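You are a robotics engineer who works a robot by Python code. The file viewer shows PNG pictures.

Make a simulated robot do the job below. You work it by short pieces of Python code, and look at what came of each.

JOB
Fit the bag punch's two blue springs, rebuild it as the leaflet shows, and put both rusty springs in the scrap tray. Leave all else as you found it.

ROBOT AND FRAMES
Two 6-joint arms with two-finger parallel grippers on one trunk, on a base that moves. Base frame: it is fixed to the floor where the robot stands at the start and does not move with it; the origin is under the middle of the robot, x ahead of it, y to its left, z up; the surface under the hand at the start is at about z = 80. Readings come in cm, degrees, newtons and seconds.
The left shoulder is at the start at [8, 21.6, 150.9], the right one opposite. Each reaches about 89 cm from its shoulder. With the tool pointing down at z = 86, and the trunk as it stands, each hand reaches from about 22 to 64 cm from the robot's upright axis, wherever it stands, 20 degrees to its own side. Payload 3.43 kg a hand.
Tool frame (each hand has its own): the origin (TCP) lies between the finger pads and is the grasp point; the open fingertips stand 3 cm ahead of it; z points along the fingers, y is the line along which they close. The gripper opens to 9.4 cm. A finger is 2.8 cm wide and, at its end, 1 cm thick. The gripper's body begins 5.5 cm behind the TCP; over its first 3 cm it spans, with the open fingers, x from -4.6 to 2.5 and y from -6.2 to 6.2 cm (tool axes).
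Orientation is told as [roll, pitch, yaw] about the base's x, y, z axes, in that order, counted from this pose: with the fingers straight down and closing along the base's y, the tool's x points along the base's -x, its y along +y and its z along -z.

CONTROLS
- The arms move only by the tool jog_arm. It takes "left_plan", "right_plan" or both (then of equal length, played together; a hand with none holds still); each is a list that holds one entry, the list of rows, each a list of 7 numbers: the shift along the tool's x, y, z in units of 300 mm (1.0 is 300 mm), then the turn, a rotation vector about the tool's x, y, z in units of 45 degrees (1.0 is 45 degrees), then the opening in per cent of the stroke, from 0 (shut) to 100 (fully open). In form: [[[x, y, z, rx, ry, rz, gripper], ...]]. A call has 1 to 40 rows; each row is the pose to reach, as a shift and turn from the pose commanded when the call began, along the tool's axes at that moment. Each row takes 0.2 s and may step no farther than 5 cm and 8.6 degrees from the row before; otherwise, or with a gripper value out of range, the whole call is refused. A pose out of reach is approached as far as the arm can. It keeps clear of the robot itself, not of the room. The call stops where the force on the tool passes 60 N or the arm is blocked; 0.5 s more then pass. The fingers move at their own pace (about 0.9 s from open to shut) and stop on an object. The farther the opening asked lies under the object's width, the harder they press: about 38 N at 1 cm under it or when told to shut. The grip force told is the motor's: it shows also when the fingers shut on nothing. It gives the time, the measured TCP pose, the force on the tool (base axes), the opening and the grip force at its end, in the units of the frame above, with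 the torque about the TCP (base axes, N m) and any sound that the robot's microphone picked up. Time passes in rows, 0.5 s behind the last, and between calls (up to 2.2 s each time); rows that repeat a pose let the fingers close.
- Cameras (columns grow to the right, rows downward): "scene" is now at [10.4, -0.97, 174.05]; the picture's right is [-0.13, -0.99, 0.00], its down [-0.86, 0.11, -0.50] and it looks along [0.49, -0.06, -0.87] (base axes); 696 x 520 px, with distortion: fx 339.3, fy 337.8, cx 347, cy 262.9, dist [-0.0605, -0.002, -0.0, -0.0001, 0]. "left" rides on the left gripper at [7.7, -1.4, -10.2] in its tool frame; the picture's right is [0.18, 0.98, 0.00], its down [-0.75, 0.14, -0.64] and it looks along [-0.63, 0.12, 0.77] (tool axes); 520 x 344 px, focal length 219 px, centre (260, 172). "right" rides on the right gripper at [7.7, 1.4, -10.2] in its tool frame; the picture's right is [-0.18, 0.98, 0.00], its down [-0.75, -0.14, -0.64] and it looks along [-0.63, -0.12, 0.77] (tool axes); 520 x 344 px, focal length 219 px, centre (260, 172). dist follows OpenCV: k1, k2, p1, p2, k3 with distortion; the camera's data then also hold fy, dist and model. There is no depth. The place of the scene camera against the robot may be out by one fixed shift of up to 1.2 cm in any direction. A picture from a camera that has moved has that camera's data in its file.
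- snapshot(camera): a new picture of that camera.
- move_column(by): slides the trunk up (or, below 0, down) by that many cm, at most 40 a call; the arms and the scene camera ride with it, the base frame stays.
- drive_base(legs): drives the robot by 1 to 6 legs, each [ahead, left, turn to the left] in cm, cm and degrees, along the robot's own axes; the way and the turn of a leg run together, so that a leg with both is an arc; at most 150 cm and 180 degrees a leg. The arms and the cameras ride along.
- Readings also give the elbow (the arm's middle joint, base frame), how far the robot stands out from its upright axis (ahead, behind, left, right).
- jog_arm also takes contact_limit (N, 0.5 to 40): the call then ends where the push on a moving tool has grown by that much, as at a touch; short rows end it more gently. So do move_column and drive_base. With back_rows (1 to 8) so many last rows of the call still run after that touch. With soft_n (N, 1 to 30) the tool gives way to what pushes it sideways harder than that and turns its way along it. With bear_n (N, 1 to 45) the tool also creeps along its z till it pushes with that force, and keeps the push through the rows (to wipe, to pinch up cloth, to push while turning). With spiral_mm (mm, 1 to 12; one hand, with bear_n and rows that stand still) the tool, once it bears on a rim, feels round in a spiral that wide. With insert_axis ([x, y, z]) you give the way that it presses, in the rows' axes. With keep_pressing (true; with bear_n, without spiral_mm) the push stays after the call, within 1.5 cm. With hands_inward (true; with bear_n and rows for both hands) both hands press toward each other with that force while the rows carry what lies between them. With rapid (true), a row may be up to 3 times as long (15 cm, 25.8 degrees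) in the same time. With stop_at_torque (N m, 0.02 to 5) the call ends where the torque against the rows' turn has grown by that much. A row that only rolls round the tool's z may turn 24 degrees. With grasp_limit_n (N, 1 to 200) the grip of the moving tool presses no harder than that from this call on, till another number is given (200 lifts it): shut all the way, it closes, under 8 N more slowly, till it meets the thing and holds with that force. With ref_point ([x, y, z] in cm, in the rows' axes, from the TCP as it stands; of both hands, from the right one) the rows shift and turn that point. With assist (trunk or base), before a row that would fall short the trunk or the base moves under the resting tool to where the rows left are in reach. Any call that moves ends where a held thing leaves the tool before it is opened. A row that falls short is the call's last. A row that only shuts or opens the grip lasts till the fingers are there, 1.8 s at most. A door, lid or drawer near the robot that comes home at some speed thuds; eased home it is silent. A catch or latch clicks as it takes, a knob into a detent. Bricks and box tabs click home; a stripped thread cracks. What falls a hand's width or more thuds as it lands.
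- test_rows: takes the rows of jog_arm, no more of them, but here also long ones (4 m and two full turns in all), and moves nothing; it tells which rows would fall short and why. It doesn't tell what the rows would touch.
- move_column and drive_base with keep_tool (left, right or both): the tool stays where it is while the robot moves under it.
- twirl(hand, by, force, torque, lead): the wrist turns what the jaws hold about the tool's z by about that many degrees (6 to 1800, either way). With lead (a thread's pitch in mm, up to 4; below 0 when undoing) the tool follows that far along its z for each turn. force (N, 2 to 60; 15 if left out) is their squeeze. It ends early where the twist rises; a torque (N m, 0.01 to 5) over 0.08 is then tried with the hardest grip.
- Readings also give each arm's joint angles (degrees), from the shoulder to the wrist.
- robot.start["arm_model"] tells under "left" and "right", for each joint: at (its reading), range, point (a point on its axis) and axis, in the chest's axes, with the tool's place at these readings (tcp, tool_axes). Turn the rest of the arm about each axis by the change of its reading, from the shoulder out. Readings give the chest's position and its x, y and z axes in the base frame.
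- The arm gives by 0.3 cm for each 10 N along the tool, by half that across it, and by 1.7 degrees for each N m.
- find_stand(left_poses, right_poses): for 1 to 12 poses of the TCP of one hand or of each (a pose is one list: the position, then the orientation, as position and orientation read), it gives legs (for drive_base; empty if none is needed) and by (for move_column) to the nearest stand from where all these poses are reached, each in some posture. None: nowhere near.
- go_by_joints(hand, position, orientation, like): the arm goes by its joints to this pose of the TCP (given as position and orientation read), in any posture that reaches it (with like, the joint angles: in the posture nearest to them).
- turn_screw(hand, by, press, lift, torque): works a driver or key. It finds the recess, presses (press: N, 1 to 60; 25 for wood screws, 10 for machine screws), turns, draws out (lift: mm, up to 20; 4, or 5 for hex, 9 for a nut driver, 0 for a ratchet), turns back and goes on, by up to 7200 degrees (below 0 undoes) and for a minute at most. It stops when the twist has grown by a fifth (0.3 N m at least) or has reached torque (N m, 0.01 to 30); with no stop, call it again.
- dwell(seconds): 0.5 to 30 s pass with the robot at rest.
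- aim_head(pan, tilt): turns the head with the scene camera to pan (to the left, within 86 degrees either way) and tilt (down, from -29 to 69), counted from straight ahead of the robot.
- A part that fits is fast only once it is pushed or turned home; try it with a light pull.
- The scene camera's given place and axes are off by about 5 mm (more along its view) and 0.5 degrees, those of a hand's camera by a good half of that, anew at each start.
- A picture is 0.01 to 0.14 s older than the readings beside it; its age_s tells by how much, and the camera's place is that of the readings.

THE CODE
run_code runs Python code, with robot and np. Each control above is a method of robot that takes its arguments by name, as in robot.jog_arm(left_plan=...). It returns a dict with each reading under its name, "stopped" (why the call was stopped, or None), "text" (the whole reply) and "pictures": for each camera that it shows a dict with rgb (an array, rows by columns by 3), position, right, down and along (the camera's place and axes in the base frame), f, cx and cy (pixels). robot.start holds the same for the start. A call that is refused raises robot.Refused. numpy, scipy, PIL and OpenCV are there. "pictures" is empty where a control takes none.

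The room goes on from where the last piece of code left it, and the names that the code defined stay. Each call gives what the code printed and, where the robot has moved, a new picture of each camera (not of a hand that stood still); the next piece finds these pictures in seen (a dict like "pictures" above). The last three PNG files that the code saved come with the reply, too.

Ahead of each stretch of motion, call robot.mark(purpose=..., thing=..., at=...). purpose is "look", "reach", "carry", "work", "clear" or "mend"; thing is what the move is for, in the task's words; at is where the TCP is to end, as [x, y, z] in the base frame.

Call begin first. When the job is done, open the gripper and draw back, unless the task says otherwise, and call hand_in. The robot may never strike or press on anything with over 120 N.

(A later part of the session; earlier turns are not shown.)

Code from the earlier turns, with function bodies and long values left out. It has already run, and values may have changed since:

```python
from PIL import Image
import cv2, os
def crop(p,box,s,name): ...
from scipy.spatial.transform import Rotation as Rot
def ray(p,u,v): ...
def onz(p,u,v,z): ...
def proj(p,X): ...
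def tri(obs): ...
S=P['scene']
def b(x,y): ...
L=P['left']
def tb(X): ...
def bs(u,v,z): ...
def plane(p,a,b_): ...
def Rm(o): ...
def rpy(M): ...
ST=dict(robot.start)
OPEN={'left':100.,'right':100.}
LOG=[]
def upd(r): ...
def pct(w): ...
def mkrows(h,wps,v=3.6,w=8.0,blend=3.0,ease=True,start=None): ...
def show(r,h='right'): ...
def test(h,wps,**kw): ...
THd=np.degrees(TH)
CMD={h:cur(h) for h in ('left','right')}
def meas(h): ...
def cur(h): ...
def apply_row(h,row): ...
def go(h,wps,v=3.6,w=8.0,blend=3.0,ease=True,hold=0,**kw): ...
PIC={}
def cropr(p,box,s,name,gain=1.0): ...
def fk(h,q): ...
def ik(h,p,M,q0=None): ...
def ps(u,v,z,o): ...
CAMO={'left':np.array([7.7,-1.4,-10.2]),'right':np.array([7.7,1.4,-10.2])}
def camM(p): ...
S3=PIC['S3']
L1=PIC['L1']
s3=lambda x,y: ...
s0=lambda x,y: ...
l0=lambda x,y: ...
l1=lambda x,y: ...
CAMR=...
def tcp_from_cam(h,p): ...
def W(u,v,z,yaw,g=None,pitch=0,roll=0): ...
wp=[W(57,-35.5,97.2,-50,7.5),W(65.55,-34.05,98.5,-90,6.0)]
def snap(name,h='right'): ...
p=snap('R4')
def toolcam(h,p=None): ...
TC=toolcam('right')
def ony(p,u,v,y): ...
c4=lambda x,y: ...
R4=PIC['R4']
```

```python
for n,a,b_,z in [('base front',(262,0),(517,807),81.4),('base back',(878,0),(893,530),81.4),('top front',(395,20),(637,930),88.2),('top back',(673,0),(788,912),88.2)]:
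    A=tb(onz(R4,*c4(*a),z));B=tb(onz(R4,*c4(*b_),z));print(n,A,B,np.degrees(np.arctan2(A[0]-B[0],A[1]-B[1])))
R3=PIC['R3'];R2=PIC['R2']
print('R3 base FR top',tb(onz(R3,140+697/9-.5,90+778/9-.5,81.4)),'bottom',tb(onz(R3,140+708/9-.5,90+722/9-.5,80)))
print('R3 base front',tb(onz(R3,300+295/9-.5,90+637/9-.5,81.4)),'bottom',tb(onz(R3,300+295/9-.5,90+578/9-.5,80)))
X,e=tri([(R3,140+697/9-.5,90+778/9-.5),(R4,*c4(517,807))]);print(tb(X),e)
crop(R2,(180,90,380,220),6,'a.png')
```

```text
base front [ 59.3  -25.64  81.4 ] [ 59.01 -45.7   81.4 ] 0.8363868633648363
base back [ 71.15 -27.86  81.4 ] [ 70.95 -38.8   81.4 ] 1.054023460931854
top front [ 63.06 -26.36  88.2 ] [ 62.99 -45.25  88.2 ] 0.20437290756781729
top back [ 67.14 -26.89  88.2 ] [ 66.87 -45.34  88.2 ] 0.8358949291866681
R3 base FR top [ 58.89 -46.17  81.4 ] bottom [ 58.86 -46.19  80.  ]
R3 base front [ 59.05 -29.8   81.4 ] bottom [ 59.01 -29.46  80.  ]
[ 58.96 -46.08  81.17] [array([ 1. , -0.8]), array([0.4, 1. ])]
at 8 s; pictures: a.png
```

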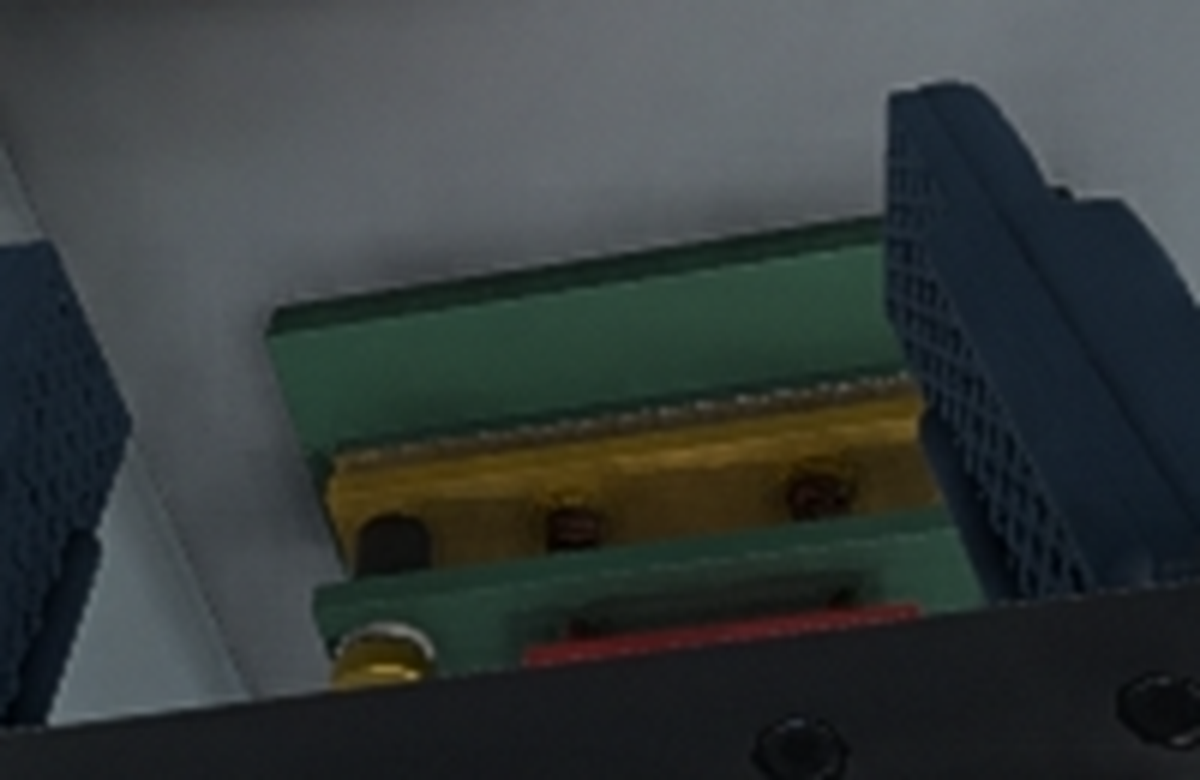

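```python
r=go('right',[W(65.18,-34.6,96.5,-90.7,5.2),W(65.18,-34.6,93.8,-90.7,4.4)],v=2.5,blend=1.5)
p=snap('R5');crop(p,(130,0,410,220),5,'a.png')
def grip(h,w,lim=None,n=1,**kw):
    k={} if lim is None else {'grasp_limit_n':lim}
    r=upd(robot.jog_arm(**{h+'_plan':[[[0,0,0,0,0,0,pct(w)]]*n]},**k,**kw));OPEN[h]=pct(w);LOG.append(r);show(r,h);return r
r=grip('right',0,20)
p=snap('R6');crop(p,(130,0,410,220),5,'b.png')
```

```text
stopped: None | t 10.1 | pos [71.8, -17.41, 93.76] tb [ 65.28 -34.61  93.76] ori [-0.2, -0.2, -76.5] F [-0.5, -0.3, -0.1] T [0.0, -0.01, 0.0] w 4.79 ff 0.0 j [-1.2, 23.0, 0.0, 79.5, -0.2, -102.8, 91.9] chest [11.28, -11.51, 142.76]
   > right joints allow a turn about the tool's z of: [80.0, -260.0]
   meas-cmd [ 0.09  0.02 -0.04] [-0.24  0.15 -0.1 ]
R5 cam-derived minus cmd [ 0.08 -0.04 -0.03] [-0.17  0.14 -0.19]
stopped: None | t 11.5 | pos [71.76, -17.42, 93.79] tb [ 65.23 -34.6   93.79] ori [0.1, 0.0, -76.5] F [0.3, 0.7, 1.8] T [-0.01, 0.02, -0.03] w 3.16 ff 18.2 j [-1.1, 22.7, 0.0, 80.0, 0.0, -102.6, 91.8] chest [11.28, -11.52, 142.76]
   > right joints allow a turn about the tool's z of: [80.0, -260.0]
R6 cam-derived minus cmd [-0.03 -0.01 -0.  ] [-0.05 -0.08 -0.14]
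at 12 s; pictures: scene, right, a.png, b.png
```

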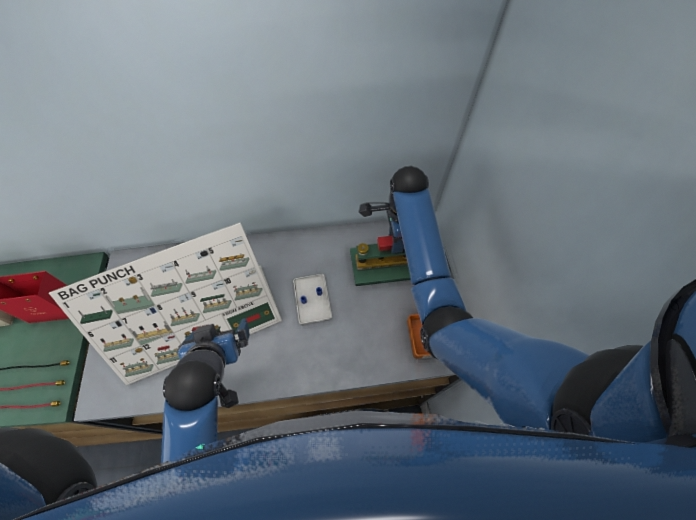

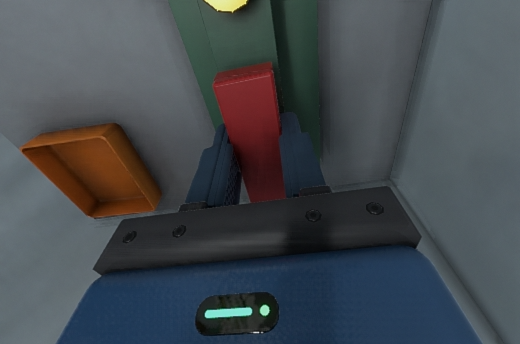

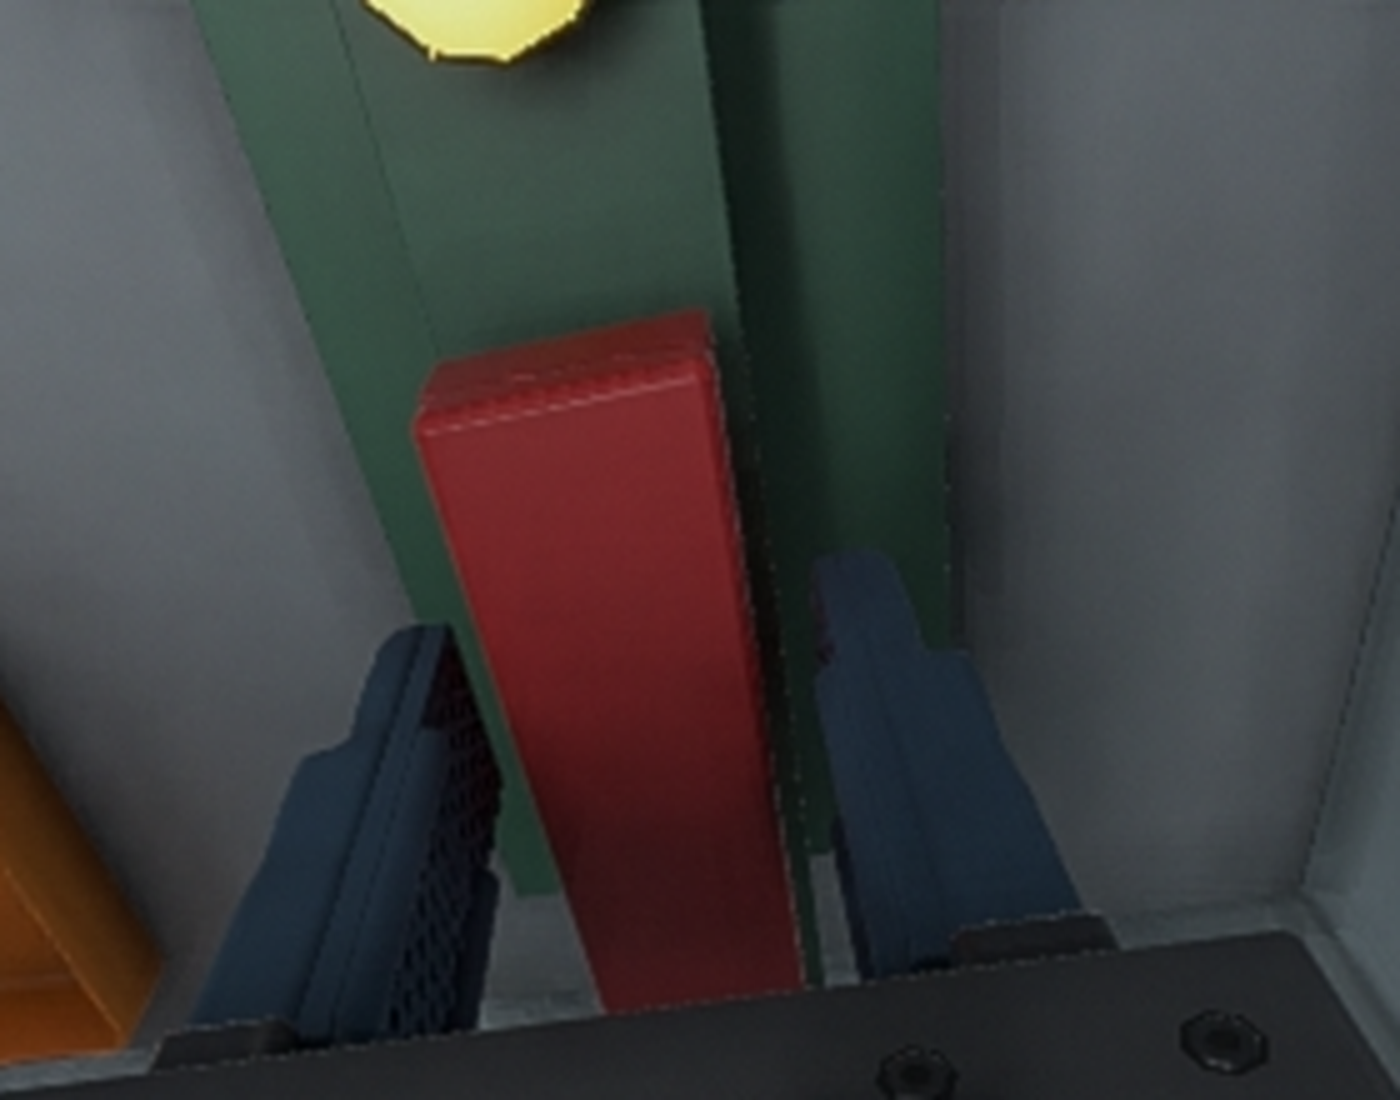

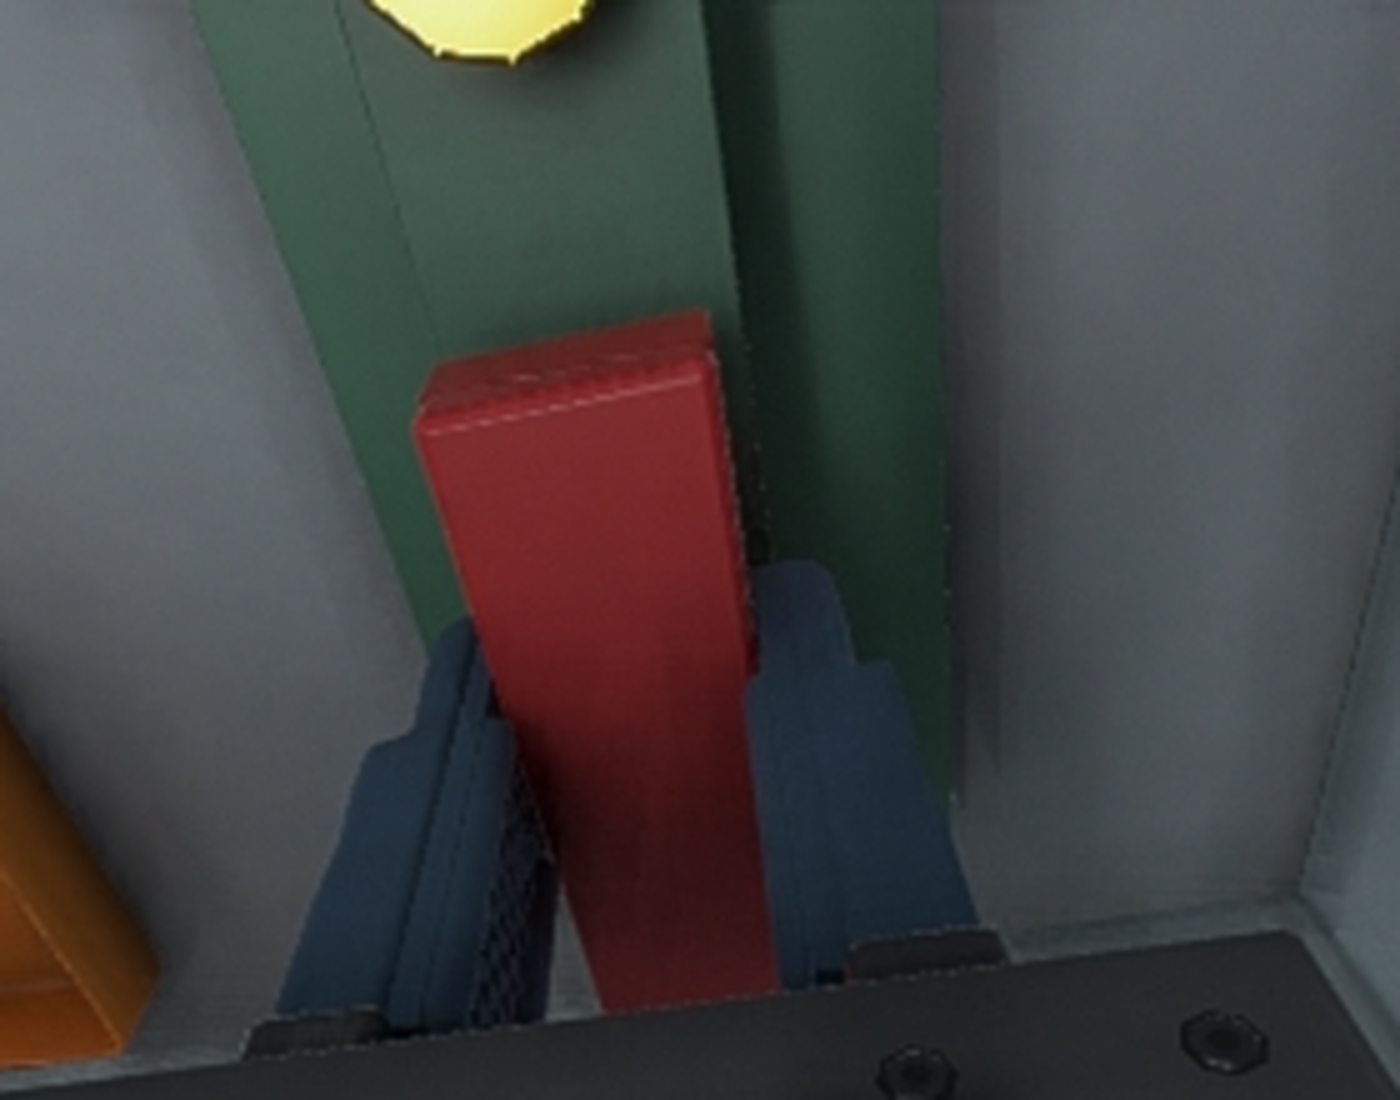

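```python
CAL={'right':(np.array([-0.04,0.09,0.]),np.zeros(3)),'left':(np.zeros(3),np.zeros(3))}
def C(name,pose=None):
    p=PIC[name] if isinstance(name,str) else name;h=p['hand'];t,M=p['cmd'] if pose is None else pose
    d,rv=CAL[h];Q=M@Rot.from_rotvec(rv,degrees=True).as_matrix()@CAMR[h]
    return dict(rgb=p['rgb'],position=t+M@(CAMO[h]+d),right=Q[:,0],down=Q[:,1],along=Q[:,2],f=218.8,cx=260.,cy=172.)
for n,a,b_ in [('FL top',(467,355),(424,433)),('BL top',(675,315),(700,372)),('FL low',(474,313),(440,362)),('BL low',(681,272),(707,311)),('baseFR',(517,807),(517,897))]:
    X,e=tri([(C('R4'),*c4(*a)),(C('R5'),*c4(*b_))]);print(n,tb(X),np.array(e).tolist())
GR={'handle':(65.18,-34.6,93.8,-90.7)}
robot.mark(purpose='work',thing='red handle',at=list(bs(65.18,-34.6,97.0)))
r=go('right',[W(65.18,-34.6,97.0,-90.7)],v=0.5,contact_limit=16)
p=snap('R7');crop(p,(130,0,410,220),5,'a.png');crop(robot.snapshot(camera='scene')['pictures']['scene'],(330,200,450,300),8,'b.png')
```

```text
FL top [ 63.84 -30.1   93.09] [[0.3, 0.3], [-0.4, -0.3]]
BL top [ 66.61 -30.25  92.49] [[-0.3, 0.1], [0.4, -0.2]]
FL low [ 63.44 -30.28  89.79] [[0.1, 0.1], [-0.1, -0.1]]
BL low [ 66.76 -29.99  91.31] [[-0.2, 0.2], [0.3, -0.2]]
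baseFR [ 59.38 -45.3   82.27] [[0.3, 0.0], [-0.3, -0.0]]
stopped: None | t 13.8 | pos [71.84, -17.4, 96.91] tb [ 65.32 -34.61  96.91] ori [0.1, 0.0, -76.5] F [-0.4, -0.2, 0.0] T [-0.01, 0.0, -0.05] w 3.16 ff 17.9 j [-1.1, 23.7, 0.0, 84.4, 0.0, -107.9, 91.8] chest [11.28, -11.52, 142.76]
   > right joints allow a turn about the tool's z of: [80.0, -260.0]
   meas-cmd [ 0.13  0.03 -0.09] [ 0.02 -0.1  -0.1 ]
R7 cam-derived minus cmd [-0.    0.02 -0.1 ] [ 0.1  -0.03 -0.17]
at 14 s; pictures: scene, right, a.png, b.png
```

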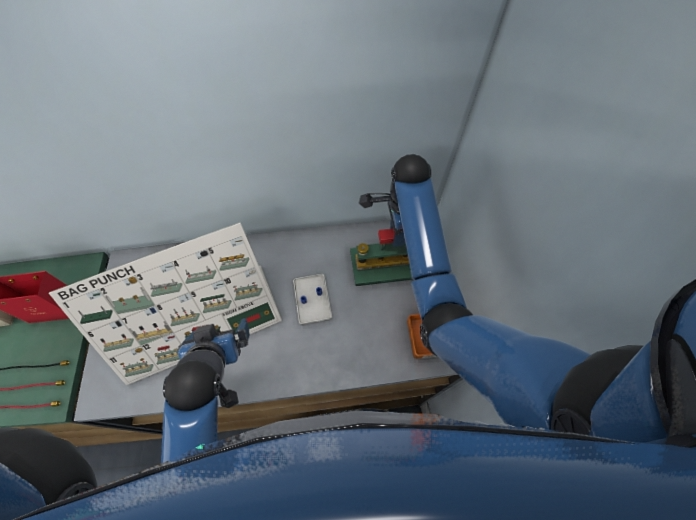

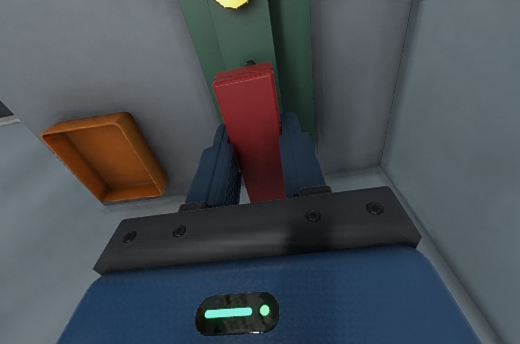

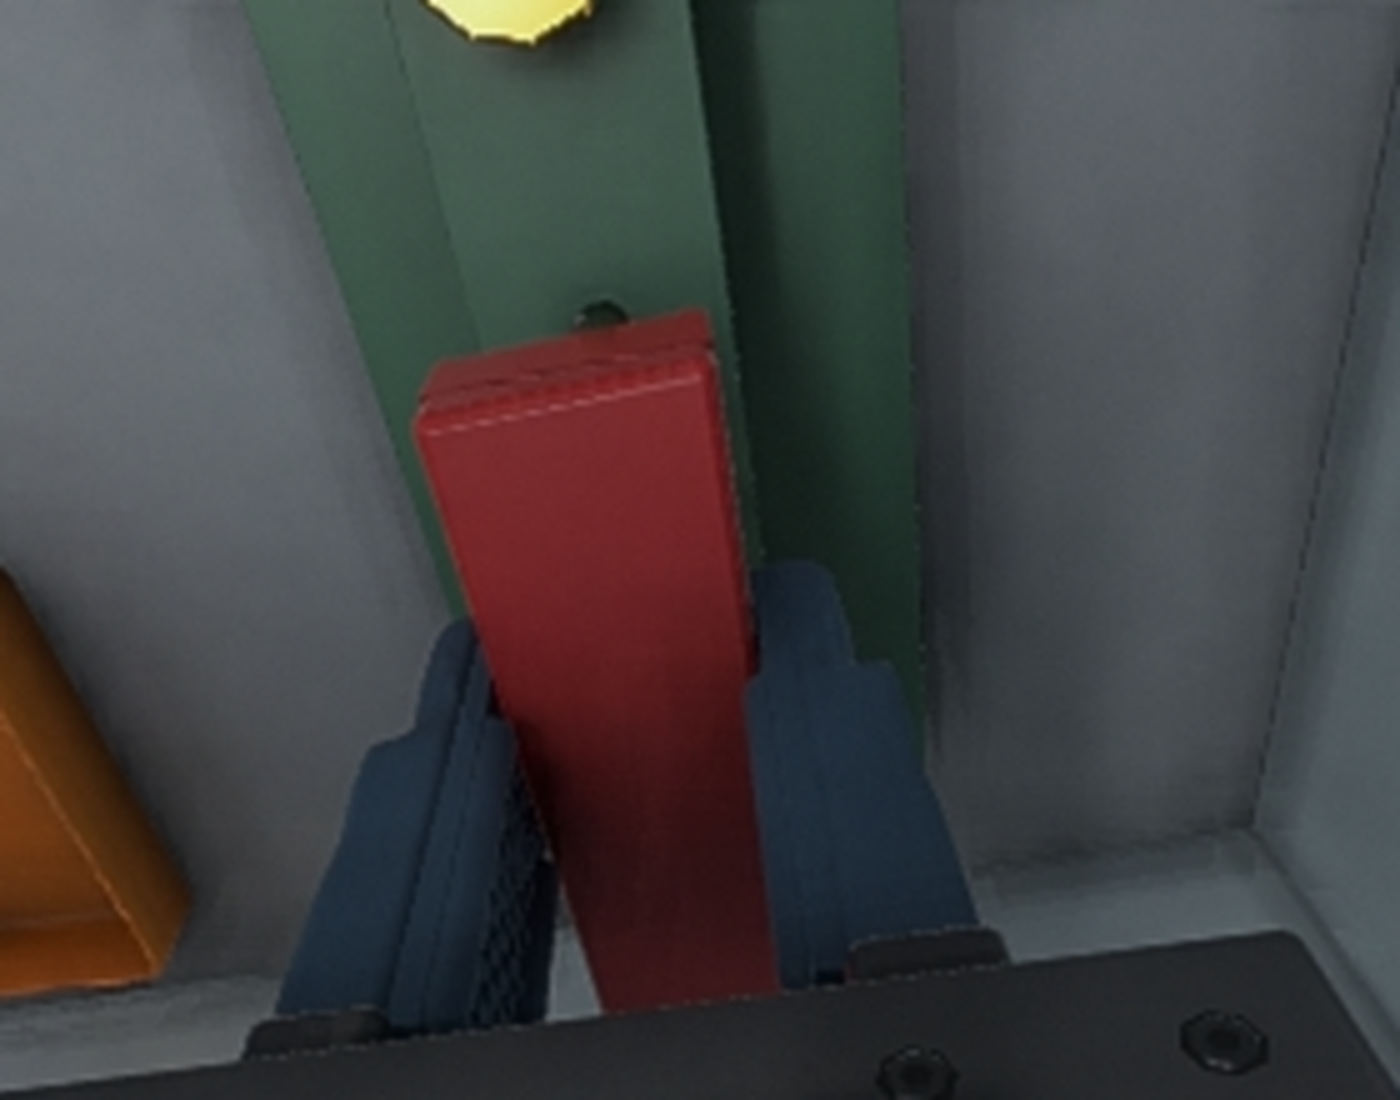

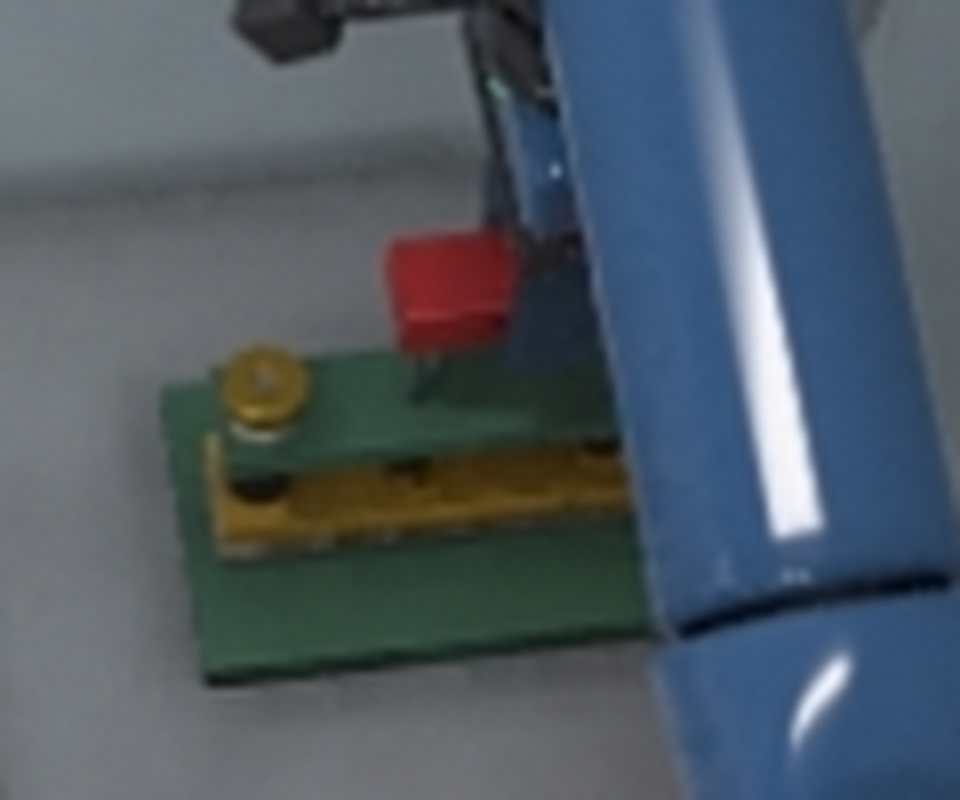

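```python
for z in (90,90.4,90.8,91.2):
    A=tb(onz(C('R5'),*c4(440,362),z));B=tb(onz(C('R5'),*c4(707,311),z));print(z,A,B,np.linalg.norm(A-B))
def touch(h,z,lim=3.0,v=0.25):
    """straight down to z, ends at a touch; keeps x, y and the turn of the commanded pose"""
    p0,M0=CMD[h];rows=mkrows(h,[([p0[0],p0[1],z],None,None)],v=v,ease=False)
    r=upd(robot.jog_arm(**{h+'_plan':[rows]},contact_limit=lim));LOG.append(r)
    if r['stopped'] is None: apply_row(h,rows[-1])
    else:
        q,_=tcp_from_cam(h,robot.snapshot(camera=h)['pictures'][h]);zz=(q[2]+r[h+'_position'][2])/2+0.05
        CMD[h]=(np.array([p0[0],p0[1],zz]),M0)
    show(r,h);print('   cmd',tb(CMD[h][0]),'meas-cmd',meas(h)[0]-CMD[h][0]);return r
wp=[W(57,-32,96.5,-90.7),W(41,-24.5,90,-90.7),W(40,-24,84.3,-90.7)]
test('right',wp)
```

```text
90 [ 63.49 -30.24  90.  ] [ 66.75 -30.32  90.  ] 3.254526667976962
90.4 [ 63.59 -30.15  90.4 ] [ 66.75 -30.22  90.4 ] 3.1615401917490598
90.8 [ 63.68 -30.06  90.8 ] [ 66.75 -30.12  90.8 ] 3.0685537155211144
91.2 [ 63.77 -29.96  91.2 ] [ 66.75 -30.03  91.2 ] 2.9755672392932193
11 rows; every row is in reach
at 14 s; pictures: scene
```

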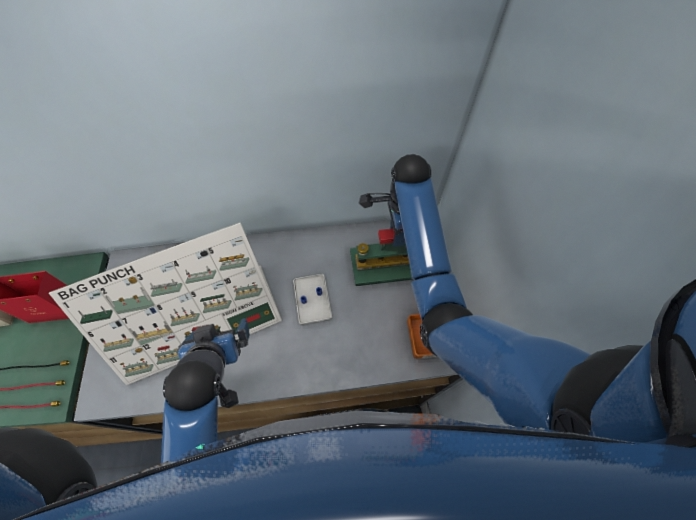

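```python
robot.mark(purpose='carry',thing='red handle',at=list(bs(40,-24,83.5)))
r=go('right',[W(57,-32,97,-90.7),W(40,-24,89.5,-90.7),W(40,-24,84.5,-90.7)])
r=touch('right',82.6)
p=snap('R8');crop(p,(130,0,410,220),4,'a.png')
```

```text
stopped: None | t 16.3 | pos [44.76, -13.28, 84.38] tb [ 40.09 -23.92  84.38] ori [0.1, 0.0, -76.5] F [-0.1, -0.2, -0.2] T [0.02, 0.0, 0.02] w 3.16 ff 18.3 j [-25.6, -14.1, 0.0, 107.3, 0.0, -93.1, 116.3] chest [11.28, -11.51, 142.76]
   > right joints allow a turn about the tool's z of: [50.0, -280.0]
   meas-cmd [ 0.07  0.1  -0.12] [ 0.02 -0.1  -0.1 ]
stopped: stopped in row 8 (right hand): the force on the tool changed by as much as was asked; the commanded pose now lies on the row's line, as far along as the tool got | t 18.3 | pos [44.57, -13.33, 83.11] tb [ 39.9  -23.93  83.11] ori [0.1, 0.0, -76.5] F [0.2, -0.2, 1.3] T [-0.02, 0.07, -0.01] w 3.16 ff 18.2 j [-25.6, -13.9, 0.0, 104.6, 0.0, -90.7, 116.3] chest [11.27, -11.52, 142.76]
   > right joints allow a turn about the tool's z of: [50.0, -280.0]
   > stopped in row 8 (right hand): the force on the tool changed by as much as was asked; the commanded pose now lies on the row's line, as far along as the tool got
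   cmd [ 40.   -24.    83.09] meas-cmd [-0.12  0.05  0.02]
R8 cam-derived minus cmd [ 0.01 -0.   -0.12] [ 0.02 -0.01 -0.11]
at 18 s; pictures: scene, right, a.png
```

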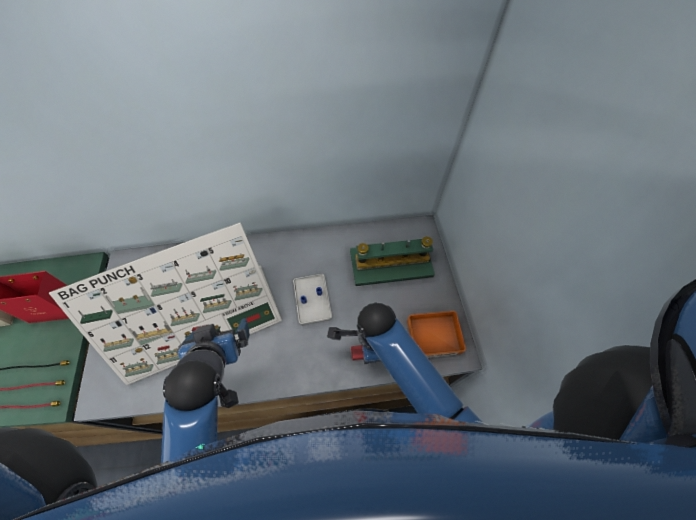

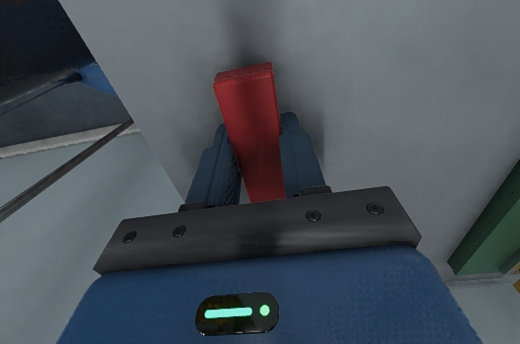

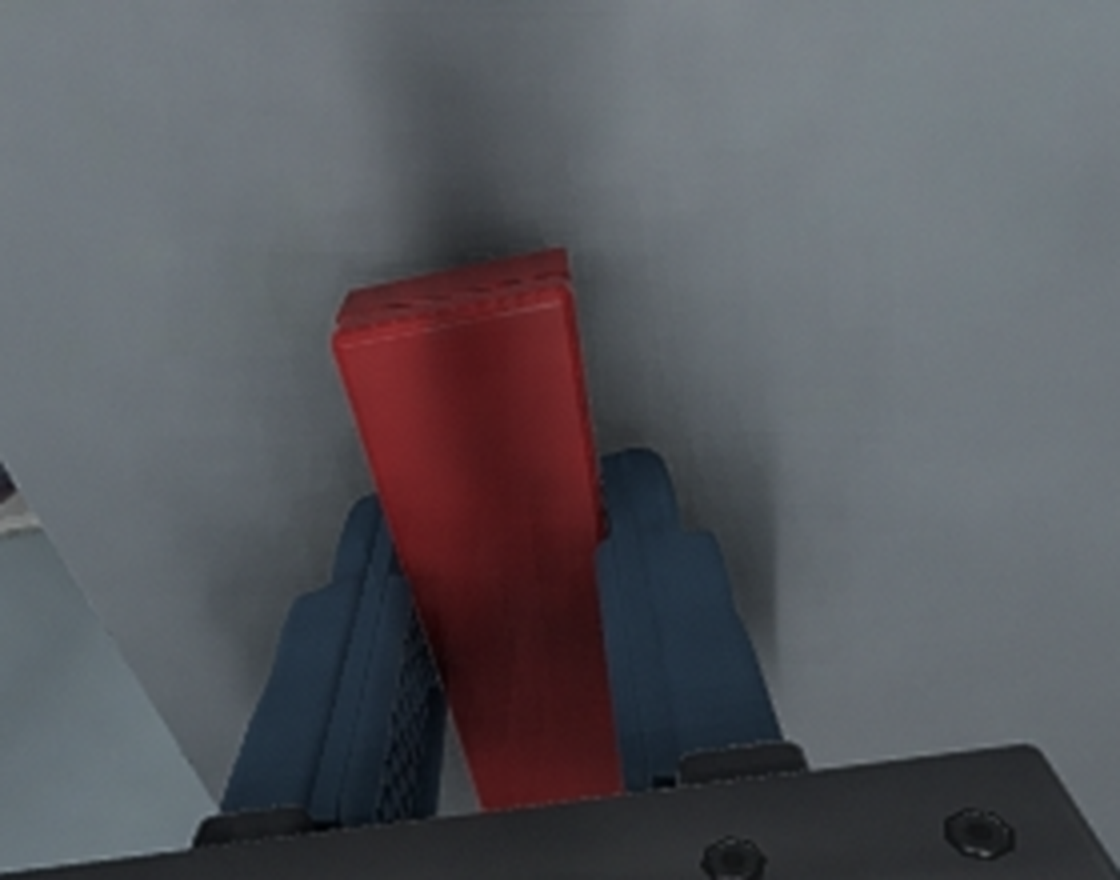

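```python
PUT={'handle':(40,-24,83.09,-90.7)}
robot.mark(purpose='clear',thing='red handle',at=list(bs(40,-24,87)))
r=grip('right',4.4)
wp=[W(40,-24,87.5,-90.7,4.6),W(56,-25,96.5,-30,5.5),W(65.3,-25.8,96.3,0,5.5)]
robot.mark(purpose='reach',thing='left thumb nut',at=list(bs(65.3,-25.8,92.2)))
r=go('right',wp)
p=snap('R9');crop(p,(100,60,380,220),5,'a.png')
```

```text
stopped: None | t 19.3 | pos [44.83, -13.43, 83.07] tb [ 40.12 -24.09  83.07] ori [0.1, 0.0, -76.5] F [0.9, -0.2, 2.0] T [-0.02, -0.01, 0.0] w 4.34 ff 0.0 j [-25.4, -13.8, 0.0, 104.6, 0.0, -90.7, 116.2] chest [11.27, -11.52, 142.76]
   > right joints allow a turn about the tool's z of: [50.0, -280.0]
stopped: None | t 22.8 | pos [69.77, -8.93, 96.2] tb [ 65.4  -25.89  96.2 ] ori [-0.2, 0.3, 14.3] F [-0.6, 0.8, -0.9] T [0.0, -0.01, -0.01] w 5.43 ff 0.0 j [-11.1, 25.4, 0.0, 80.2, -0.1, -105.9, 11.1] chest [11.28, -11.52, 142.76]
   > right joints allow a turn about the tool's z of: [160.0, -180.0]
   meas-cmd [ 0.12 -0.06 -0.1 ] [-0.27  0.24  0.  ]
R9 cam-derived minus cmd [0.01 0.04 0.02] [-0.19  0.29 -0.02]
at 23 s; pictures: scene, right, a.png
```

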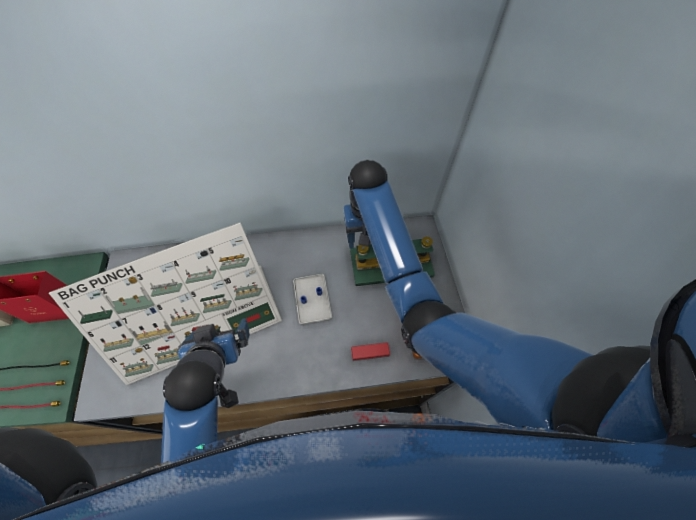

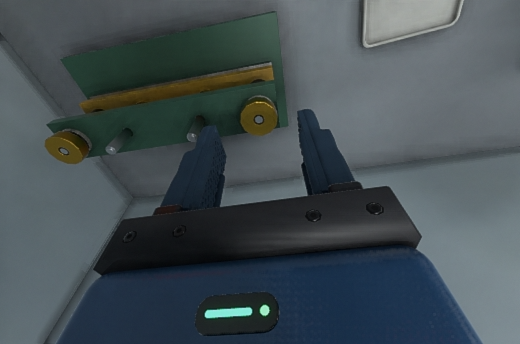

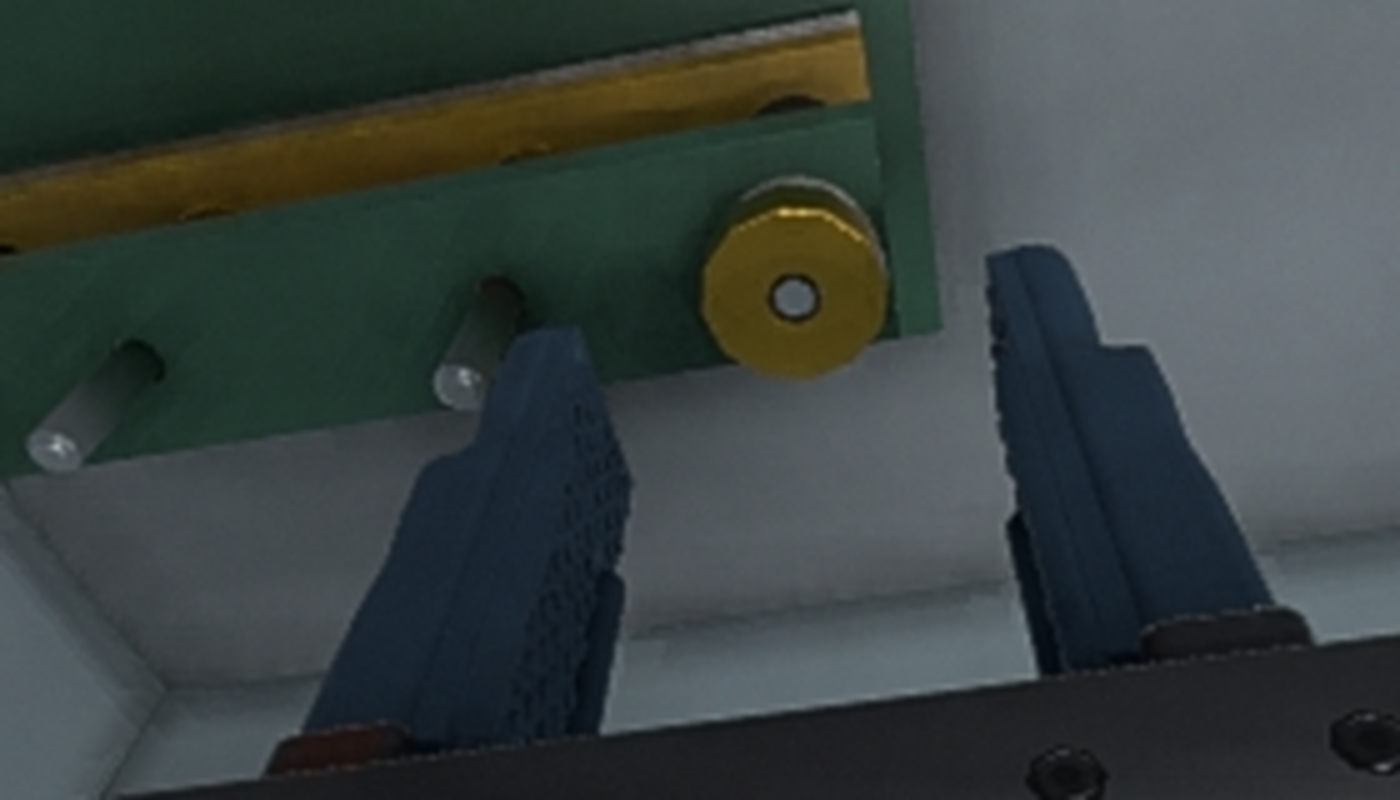

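```python
p=snap('R9b')
def shiftof(a,b_,box):
    x0,y0,x1,y1=box;g=lambda p:cv2.cvtColor(p['rgb'],cv2.COLOR_RGB2GRAY)[y0:y1,x0:x1].astype(np.float32)
    wm=np.eye(2,3,dtype=np.float32)
    _,wm=cv2.findTransformECC(g(a),g(b_),wm,cv2.MOTION_TRANSLATION,(3,100,1e-6),None,3);return wm[:,2]
print(shiftof(PIC['R9'],p,(40,0,290,120)))
def zoom(p,box,s,name,gain=1.6,marks=None,grid=10):
    from PIL import ImageDraw
    a=(255*np.clip(p['rgb']/255.*gain,0,1)**0.8).astype(np.uint8)
    im=Image.fromarray(a).crop(box);im=im.resize((im.width*s,im.height*s),Image.BICUBIC);d=ImageDraw.Draw(im)
    if grid:
        for x in range(-(-box[0]//grid)*grid,box[2],grid):
            X=(x-box[0]+.5)*s;d.line([X,0,X,8],fill='white');d.text((X+2,8),str(x),fill='yellow')
        for y in range(-(-box[1]//grid)*grid,box[3],grid):
            Y=(y-box[1]+.5)*s;d.line([0,Y,8,Y],fill='white');d.text((10,Y-5),str(y),fill='yellow')
    for m in (marks or []):
        m=(np.atleast_2d(m)-box[:2]+.5)*s
        if len(m)==1: x,y=m[0];d.line([x-5,y,x+5,y],fill='red');d.line([x,y-5,x,y+5],fill='red')
        else:
            for x,y in m: d.ellipse([x-1,y-1,x+1,y+1],fill='red')
    im.save(name)
zoom(p,(30,40,170,210),8,'a.png');zoom(p,(180,0,300,150),8,'b.png');zoom(PIC['R4'],(220,140,320,210),10,'c.png')
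```

```text
R9b cam-derived minus cmd [0.01 0.04 0.02] [-0.19  0.29 -0.02]
[-0.01  0.  ]
at 23 s; pictures: a.png, b.png, c.png
```

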